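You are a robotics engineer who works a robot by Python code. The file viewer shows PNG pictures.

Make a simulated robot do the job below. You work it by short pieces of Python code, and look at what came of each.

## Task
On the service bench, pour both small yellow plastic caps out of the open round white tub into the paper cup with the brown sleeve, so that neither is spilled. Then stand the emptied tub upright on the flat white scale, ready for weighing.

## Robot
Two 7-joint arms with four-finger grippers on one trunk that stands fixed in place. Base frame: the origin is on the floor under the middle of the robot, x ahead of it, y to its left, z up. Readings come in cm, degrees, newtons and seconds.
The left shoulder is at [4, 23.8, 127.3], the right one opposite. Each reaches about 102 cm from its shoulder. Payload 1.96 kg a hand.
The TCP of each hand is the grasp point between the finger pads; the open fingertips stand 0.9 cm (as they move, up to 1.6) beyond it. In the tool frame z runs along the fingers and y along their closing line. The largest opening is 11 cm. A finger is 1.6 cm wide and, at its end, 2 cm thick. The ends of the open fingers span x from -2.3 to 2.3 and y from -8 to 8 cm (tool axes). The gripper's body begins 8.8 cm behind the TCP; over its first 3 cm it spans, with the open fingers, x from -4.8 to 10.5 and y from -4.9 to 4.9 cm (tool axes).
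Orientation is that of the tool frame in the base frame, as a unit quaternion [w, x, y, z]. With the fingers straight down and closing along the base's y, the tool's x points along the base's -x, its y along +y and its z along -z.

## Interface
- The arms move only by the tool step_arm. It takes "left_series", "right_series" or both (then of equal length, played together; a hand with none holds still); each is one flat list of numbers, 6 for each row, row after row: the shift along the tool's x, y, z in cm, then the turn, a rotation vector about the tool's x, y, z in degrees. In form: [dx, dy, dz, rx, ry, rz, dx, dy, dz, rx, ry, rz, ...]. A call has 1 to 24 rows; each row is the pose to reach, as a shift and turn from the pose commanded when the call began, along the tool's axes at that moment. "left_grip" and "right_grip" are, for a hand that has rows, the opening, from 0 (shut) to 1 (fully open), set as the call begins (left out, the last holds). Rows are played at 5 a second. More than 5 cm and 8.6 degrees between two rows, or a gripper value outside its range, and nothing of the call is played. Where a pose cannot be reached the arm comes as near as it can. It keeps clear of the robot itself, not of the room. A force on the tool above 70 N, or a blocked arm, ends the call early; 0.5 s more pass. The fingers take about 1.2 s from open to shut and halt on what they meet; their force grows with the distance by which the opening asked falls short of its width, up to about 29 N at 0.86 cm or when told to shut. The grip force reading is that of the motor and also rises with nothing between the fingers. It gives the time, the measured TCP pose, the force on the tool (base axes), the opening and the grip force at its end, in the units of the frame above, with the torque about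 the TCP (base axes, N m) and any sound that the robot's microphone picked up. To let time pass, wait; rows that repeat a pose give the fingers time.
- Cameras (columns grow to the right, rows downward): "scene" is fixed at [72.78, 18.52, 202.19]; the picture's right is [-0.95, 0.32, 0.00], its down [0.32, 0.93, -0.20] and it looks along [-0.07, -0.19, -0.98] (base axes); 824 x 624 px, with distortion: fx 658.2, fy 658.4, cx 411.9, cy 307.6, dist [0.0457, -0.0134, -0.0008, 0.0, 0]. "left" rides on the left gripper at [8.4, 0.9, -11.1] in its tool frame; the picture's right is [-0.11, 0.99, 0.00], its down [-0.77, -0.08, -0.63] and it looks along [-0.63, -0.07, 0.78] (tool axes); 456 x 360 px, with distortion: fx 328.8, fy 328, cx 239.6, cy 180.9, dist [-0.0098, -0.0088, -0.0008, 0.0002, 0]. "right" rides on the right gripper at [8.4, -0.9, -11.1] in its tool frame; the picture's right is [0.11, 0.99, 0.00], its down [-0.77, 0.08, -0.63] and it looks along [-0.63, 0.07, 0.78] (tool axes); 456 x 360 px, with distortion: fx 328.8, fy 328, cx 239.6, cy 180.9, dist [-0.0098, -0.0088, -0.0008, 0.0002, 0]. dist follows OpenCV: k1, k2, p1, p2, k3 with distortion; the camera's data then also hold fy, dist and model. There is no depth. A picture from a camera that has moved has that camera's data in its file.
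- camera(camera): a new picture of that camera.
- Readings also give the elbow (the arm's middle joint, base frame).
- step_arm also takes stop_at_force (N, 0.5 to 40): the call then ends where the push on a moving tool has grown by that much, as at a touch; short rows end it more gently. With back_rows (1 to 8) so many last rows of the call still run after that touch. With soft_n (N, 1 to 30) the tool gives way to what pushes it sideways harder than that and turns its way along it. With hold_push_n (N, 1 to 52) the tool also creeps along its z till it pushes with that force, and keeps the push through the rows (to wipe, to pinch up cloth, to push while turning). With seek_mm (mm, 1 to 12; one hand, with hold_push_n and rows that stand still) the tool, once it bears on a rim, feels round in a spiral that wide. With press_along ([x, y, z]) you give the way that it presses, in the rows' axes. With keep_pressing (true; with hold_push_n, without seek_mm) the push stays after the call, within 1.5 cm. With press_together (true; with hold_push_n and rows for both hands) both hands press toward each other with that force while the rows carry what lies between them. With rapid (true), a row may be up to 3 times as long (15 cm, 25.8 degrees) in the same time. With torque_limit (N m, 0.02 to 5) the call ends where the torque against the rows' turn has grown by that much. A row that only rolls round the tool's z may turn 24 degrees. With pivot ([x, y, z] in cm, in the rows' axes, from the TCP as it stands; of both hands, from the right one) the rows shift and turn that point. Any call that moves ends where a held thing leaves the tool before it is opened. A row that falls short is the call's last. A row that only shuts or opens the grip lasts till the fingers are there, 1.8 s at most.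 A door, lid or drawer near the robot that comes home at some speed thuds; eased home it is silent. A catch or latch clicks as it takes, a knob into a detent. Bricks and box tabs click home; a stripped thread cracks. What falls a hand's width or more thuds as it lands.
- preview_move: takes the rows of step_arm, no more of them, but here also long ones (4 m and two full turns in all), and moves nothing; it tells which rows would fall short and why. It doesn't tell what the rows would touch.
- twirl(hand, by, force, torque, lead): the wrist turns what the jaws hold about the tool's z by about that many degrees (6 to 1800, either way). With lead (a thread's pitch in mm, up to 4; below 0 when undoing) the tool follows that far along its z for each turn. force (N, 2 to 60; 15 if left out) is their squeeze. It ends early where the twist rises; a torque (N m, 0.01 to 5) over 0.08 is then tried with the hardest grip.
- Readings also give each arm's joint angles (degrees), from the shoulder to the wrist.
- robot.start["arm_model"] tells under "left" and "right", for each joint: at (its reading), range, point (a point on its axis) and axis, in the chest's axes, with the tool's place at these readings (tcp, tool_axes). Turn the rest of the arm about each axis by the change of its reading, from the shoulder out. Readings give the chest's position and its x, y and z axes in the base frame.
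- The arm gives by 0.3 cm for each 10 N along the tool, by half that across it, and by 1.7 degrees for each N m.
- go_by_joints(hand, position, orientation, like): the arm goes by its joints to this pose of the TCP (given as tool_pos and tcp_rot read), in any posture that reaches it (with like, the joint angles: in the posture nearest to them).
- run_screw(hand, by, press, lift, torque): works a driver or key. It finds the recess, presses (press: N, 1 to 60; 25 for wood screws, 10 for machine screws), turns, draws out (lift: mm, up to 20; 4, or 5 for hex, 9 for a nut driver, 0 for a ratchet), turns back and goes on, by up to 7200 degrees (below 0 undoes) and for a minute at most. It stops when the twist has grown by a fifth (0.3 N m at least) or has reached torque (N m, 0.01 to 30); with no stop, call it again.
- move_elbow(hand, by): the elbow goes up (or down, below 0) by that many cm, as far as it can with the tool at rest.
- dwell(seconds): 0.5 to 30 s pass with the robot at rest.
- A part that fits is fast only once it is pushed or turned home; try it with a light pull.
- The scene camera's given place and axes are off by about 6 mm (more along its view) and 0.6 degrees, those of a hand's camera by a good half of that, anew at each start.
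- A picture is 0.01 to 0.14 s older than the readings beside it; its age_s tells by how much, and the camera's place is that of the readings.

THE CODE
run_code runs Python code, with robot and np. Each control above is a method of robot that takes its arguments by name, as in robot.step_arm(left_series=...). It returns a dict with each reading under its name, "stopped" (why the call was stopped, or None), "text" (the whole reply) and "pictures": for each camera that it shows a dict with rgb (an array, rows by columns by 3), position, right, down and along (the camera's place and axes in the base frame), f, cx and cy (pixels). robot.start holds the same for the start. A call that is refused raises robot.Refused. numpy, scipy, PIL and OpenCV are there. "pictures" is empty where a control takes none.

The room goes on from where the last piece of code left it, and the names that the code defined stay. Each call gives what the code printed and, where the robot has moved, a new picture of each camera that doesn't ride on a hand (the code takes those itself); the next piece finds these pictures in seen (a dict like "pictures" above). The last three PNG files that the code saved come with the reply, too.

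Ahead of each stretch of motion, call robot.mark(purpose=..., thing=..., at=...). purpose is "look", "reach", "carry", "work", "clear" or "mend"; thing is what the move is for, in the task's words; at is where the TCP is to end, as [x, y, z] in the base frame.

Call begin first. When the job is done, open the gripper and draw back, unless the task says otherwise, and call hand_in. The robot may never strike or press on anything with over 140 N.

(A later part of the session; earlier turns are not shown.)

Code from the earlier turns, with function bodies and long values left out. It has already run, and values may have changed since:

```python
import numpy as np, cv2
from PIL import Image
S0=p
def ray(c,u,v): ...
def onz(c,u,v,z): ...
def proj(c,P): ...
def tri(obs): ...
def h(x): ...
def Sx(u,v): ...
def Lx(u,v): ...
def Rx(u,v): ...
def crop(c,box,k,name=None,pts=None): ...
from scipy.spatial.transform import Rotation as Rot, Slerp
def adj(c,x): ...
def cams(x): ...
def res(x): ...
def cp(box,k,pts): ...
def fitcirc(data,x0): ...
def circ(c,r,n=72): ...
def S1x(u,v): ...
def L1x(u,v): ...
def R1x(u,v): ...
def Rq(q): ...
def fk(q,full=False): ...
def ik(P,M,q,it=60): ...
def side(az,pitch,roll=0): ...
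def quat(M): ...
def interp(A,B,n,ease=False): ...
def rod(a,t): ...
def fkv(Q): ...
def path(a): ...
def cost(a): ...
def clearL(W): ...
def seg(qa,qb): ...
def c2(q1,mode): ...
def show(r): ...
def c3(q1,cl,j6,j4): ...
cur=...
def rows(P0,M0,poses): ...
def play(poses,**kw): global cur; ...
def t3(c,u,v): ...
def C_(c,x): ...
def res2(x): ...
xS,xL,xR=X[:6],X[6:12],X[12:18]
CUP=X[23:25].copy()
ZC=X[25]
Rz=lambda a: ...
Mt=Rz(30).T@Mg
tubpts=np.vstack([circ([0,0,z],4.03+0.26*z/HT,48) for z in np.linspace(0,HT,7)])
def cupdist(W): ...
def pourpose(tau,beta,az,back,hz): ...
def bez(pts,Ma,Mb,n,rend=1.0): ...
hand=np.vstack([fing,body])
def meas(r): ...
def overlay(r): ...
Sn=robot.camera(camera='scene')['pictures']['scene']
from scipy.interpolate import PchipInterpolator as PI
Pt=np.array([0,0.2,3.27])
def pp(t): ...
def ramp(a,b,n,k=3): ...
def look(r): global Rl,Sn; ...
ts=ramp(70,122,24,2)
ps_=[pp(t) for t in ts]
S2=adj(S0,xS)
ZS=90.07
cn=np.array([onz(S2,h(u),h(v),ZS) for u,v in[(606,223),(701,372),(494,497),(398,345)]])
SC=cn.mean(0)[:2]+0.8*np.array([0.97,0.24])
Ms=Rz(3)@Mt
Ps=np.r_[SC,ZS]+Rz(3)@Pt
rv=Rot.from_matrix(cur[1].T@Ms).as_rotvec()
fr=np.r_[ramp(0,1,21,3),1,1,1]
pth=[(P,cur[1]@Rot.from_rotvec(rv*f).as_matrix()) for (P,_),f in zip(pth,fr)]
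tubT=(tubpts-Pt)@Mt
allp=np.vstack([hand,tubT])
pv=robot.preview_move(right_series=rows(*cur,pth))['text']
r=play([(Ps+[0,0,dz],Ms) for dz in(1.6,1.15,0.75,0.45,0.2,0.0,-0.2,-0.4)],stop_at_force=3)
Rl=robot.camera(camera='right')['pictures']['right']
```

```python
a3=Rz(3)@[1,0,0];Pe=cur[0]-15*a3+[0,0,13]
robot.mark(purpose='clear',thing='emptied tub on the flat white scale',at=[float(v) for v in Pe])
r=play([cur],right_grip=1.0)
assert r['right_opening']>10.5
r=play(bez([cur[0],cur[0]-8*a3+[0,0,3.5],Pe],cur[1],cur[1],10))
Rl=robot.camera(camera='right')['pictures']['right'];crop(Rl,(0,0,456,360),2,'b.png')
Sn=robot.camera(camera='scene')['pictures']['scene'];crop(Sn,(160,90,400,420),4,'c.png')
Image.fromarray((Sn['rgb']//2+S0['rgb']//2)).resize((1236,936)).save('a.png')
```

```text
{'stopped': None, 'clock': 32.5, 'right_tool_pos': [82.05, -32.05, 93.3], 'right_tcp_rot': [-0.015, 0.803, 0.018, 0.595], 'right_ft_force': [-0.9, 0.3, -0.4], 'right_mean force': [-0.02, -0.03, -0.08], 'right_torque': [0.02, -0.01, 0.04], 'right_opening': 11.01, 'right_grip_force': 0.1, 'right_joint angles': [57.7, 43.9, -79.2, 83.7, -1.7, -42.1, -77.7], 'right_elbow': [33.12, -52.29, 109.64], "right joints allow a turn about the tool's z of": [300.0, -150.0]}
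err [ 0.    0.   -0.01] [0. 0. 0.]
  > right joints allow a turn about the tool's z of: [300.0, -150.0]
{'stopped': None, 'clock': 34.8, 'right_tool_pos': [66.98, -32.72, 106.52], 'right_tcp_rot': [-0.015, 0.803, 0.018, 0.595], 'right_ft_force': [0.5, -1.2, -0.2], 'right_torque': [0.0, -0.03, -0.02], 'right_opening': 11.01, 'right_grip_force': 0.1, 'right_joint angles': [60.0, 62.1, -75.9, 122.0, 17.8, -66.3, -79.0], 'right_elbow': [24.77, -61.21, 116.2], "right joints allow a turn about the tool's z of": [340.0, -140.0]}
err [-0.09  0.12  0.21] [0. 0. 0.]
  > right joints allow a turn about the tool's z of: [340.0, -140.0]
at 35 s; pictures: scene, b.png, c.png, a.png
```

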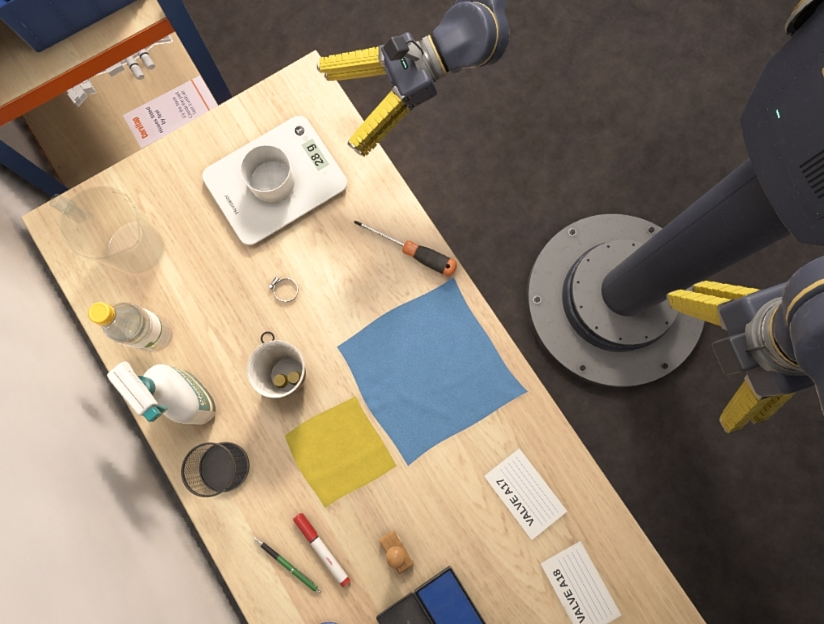

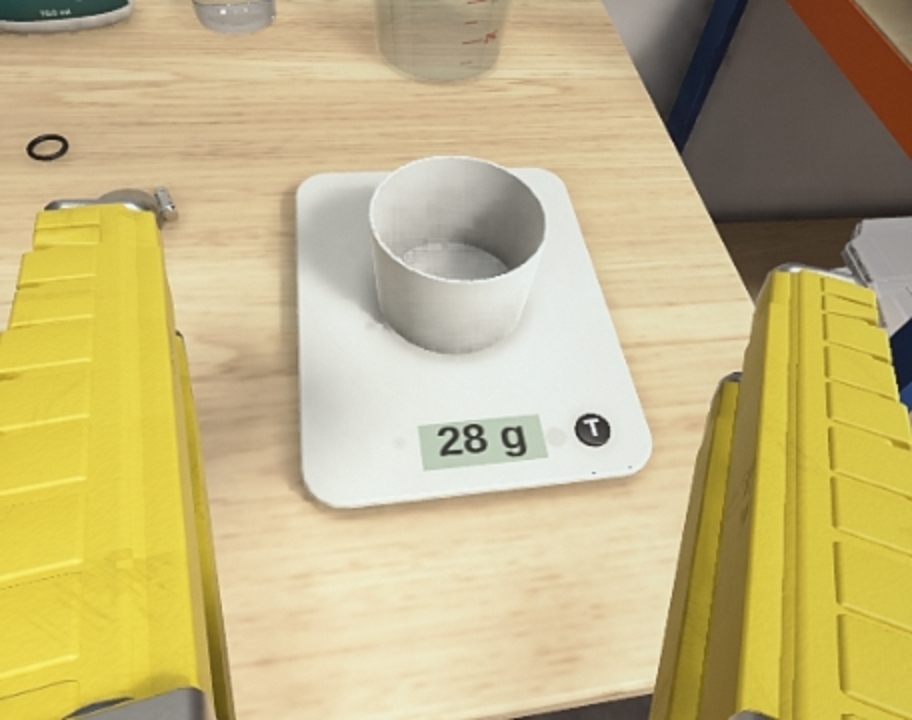

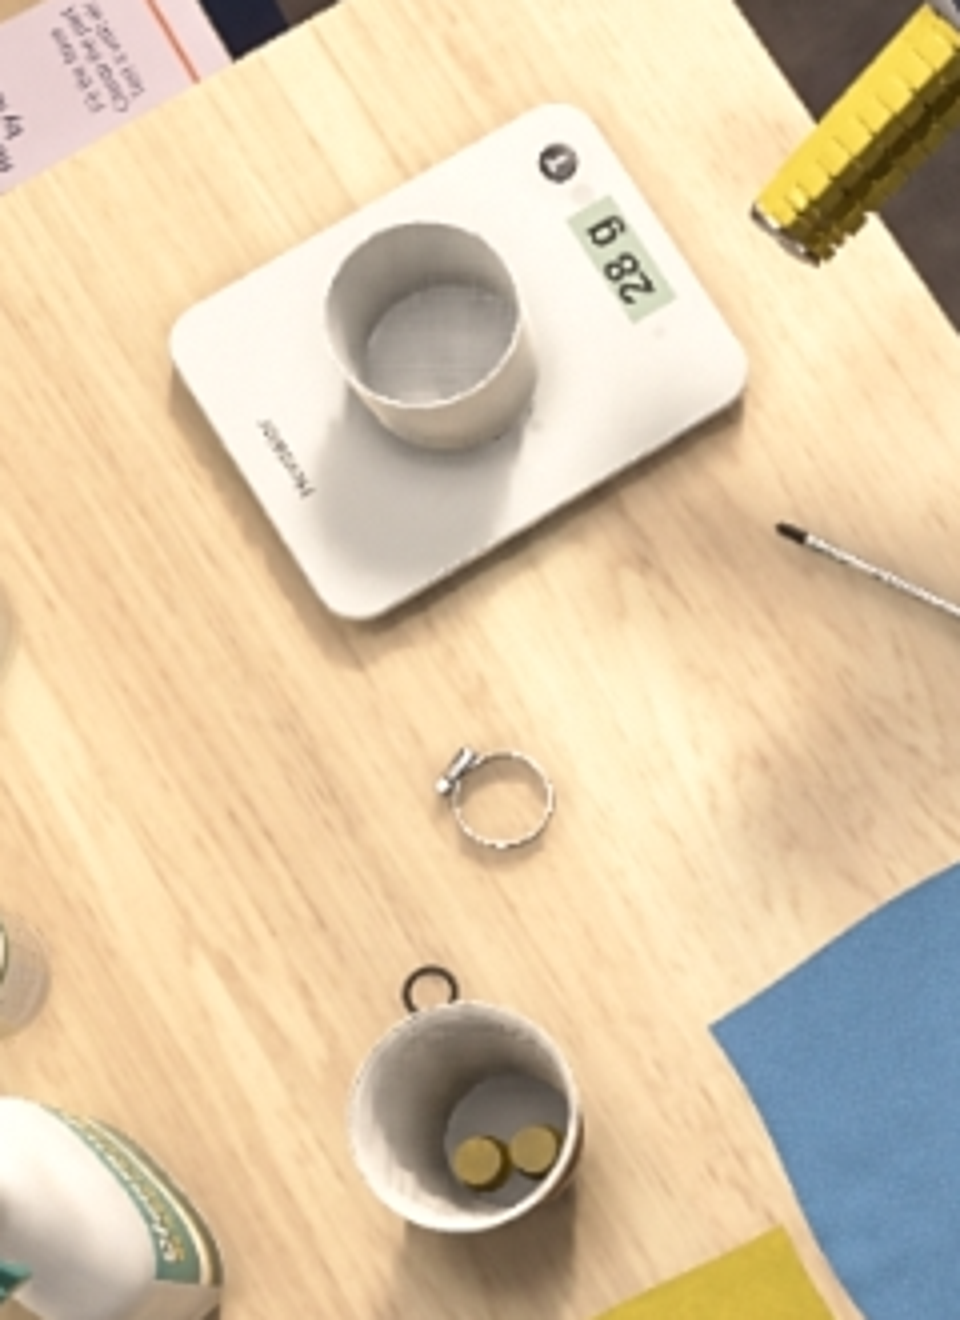

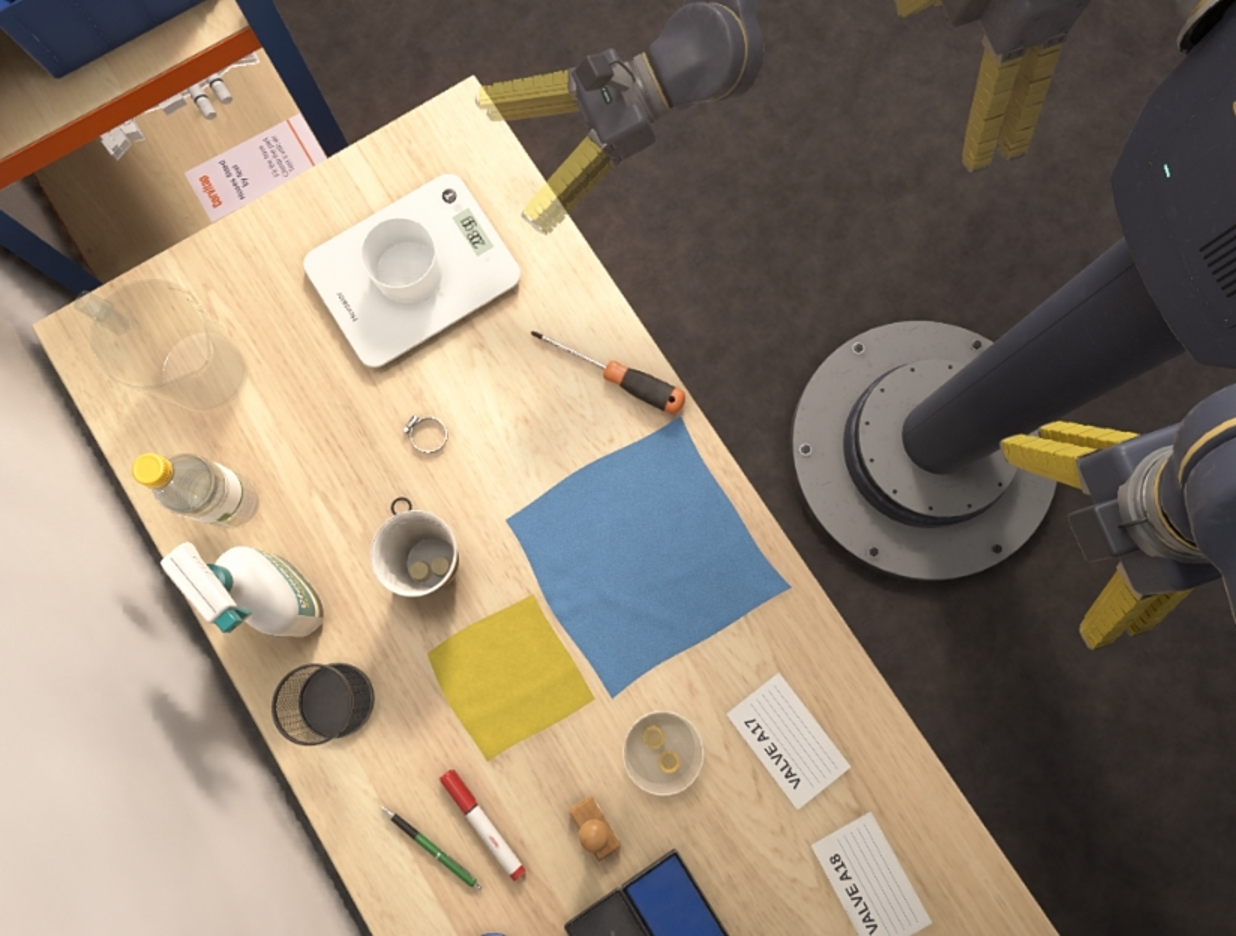

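Request:
hand_in()

```text
Handed in.
```

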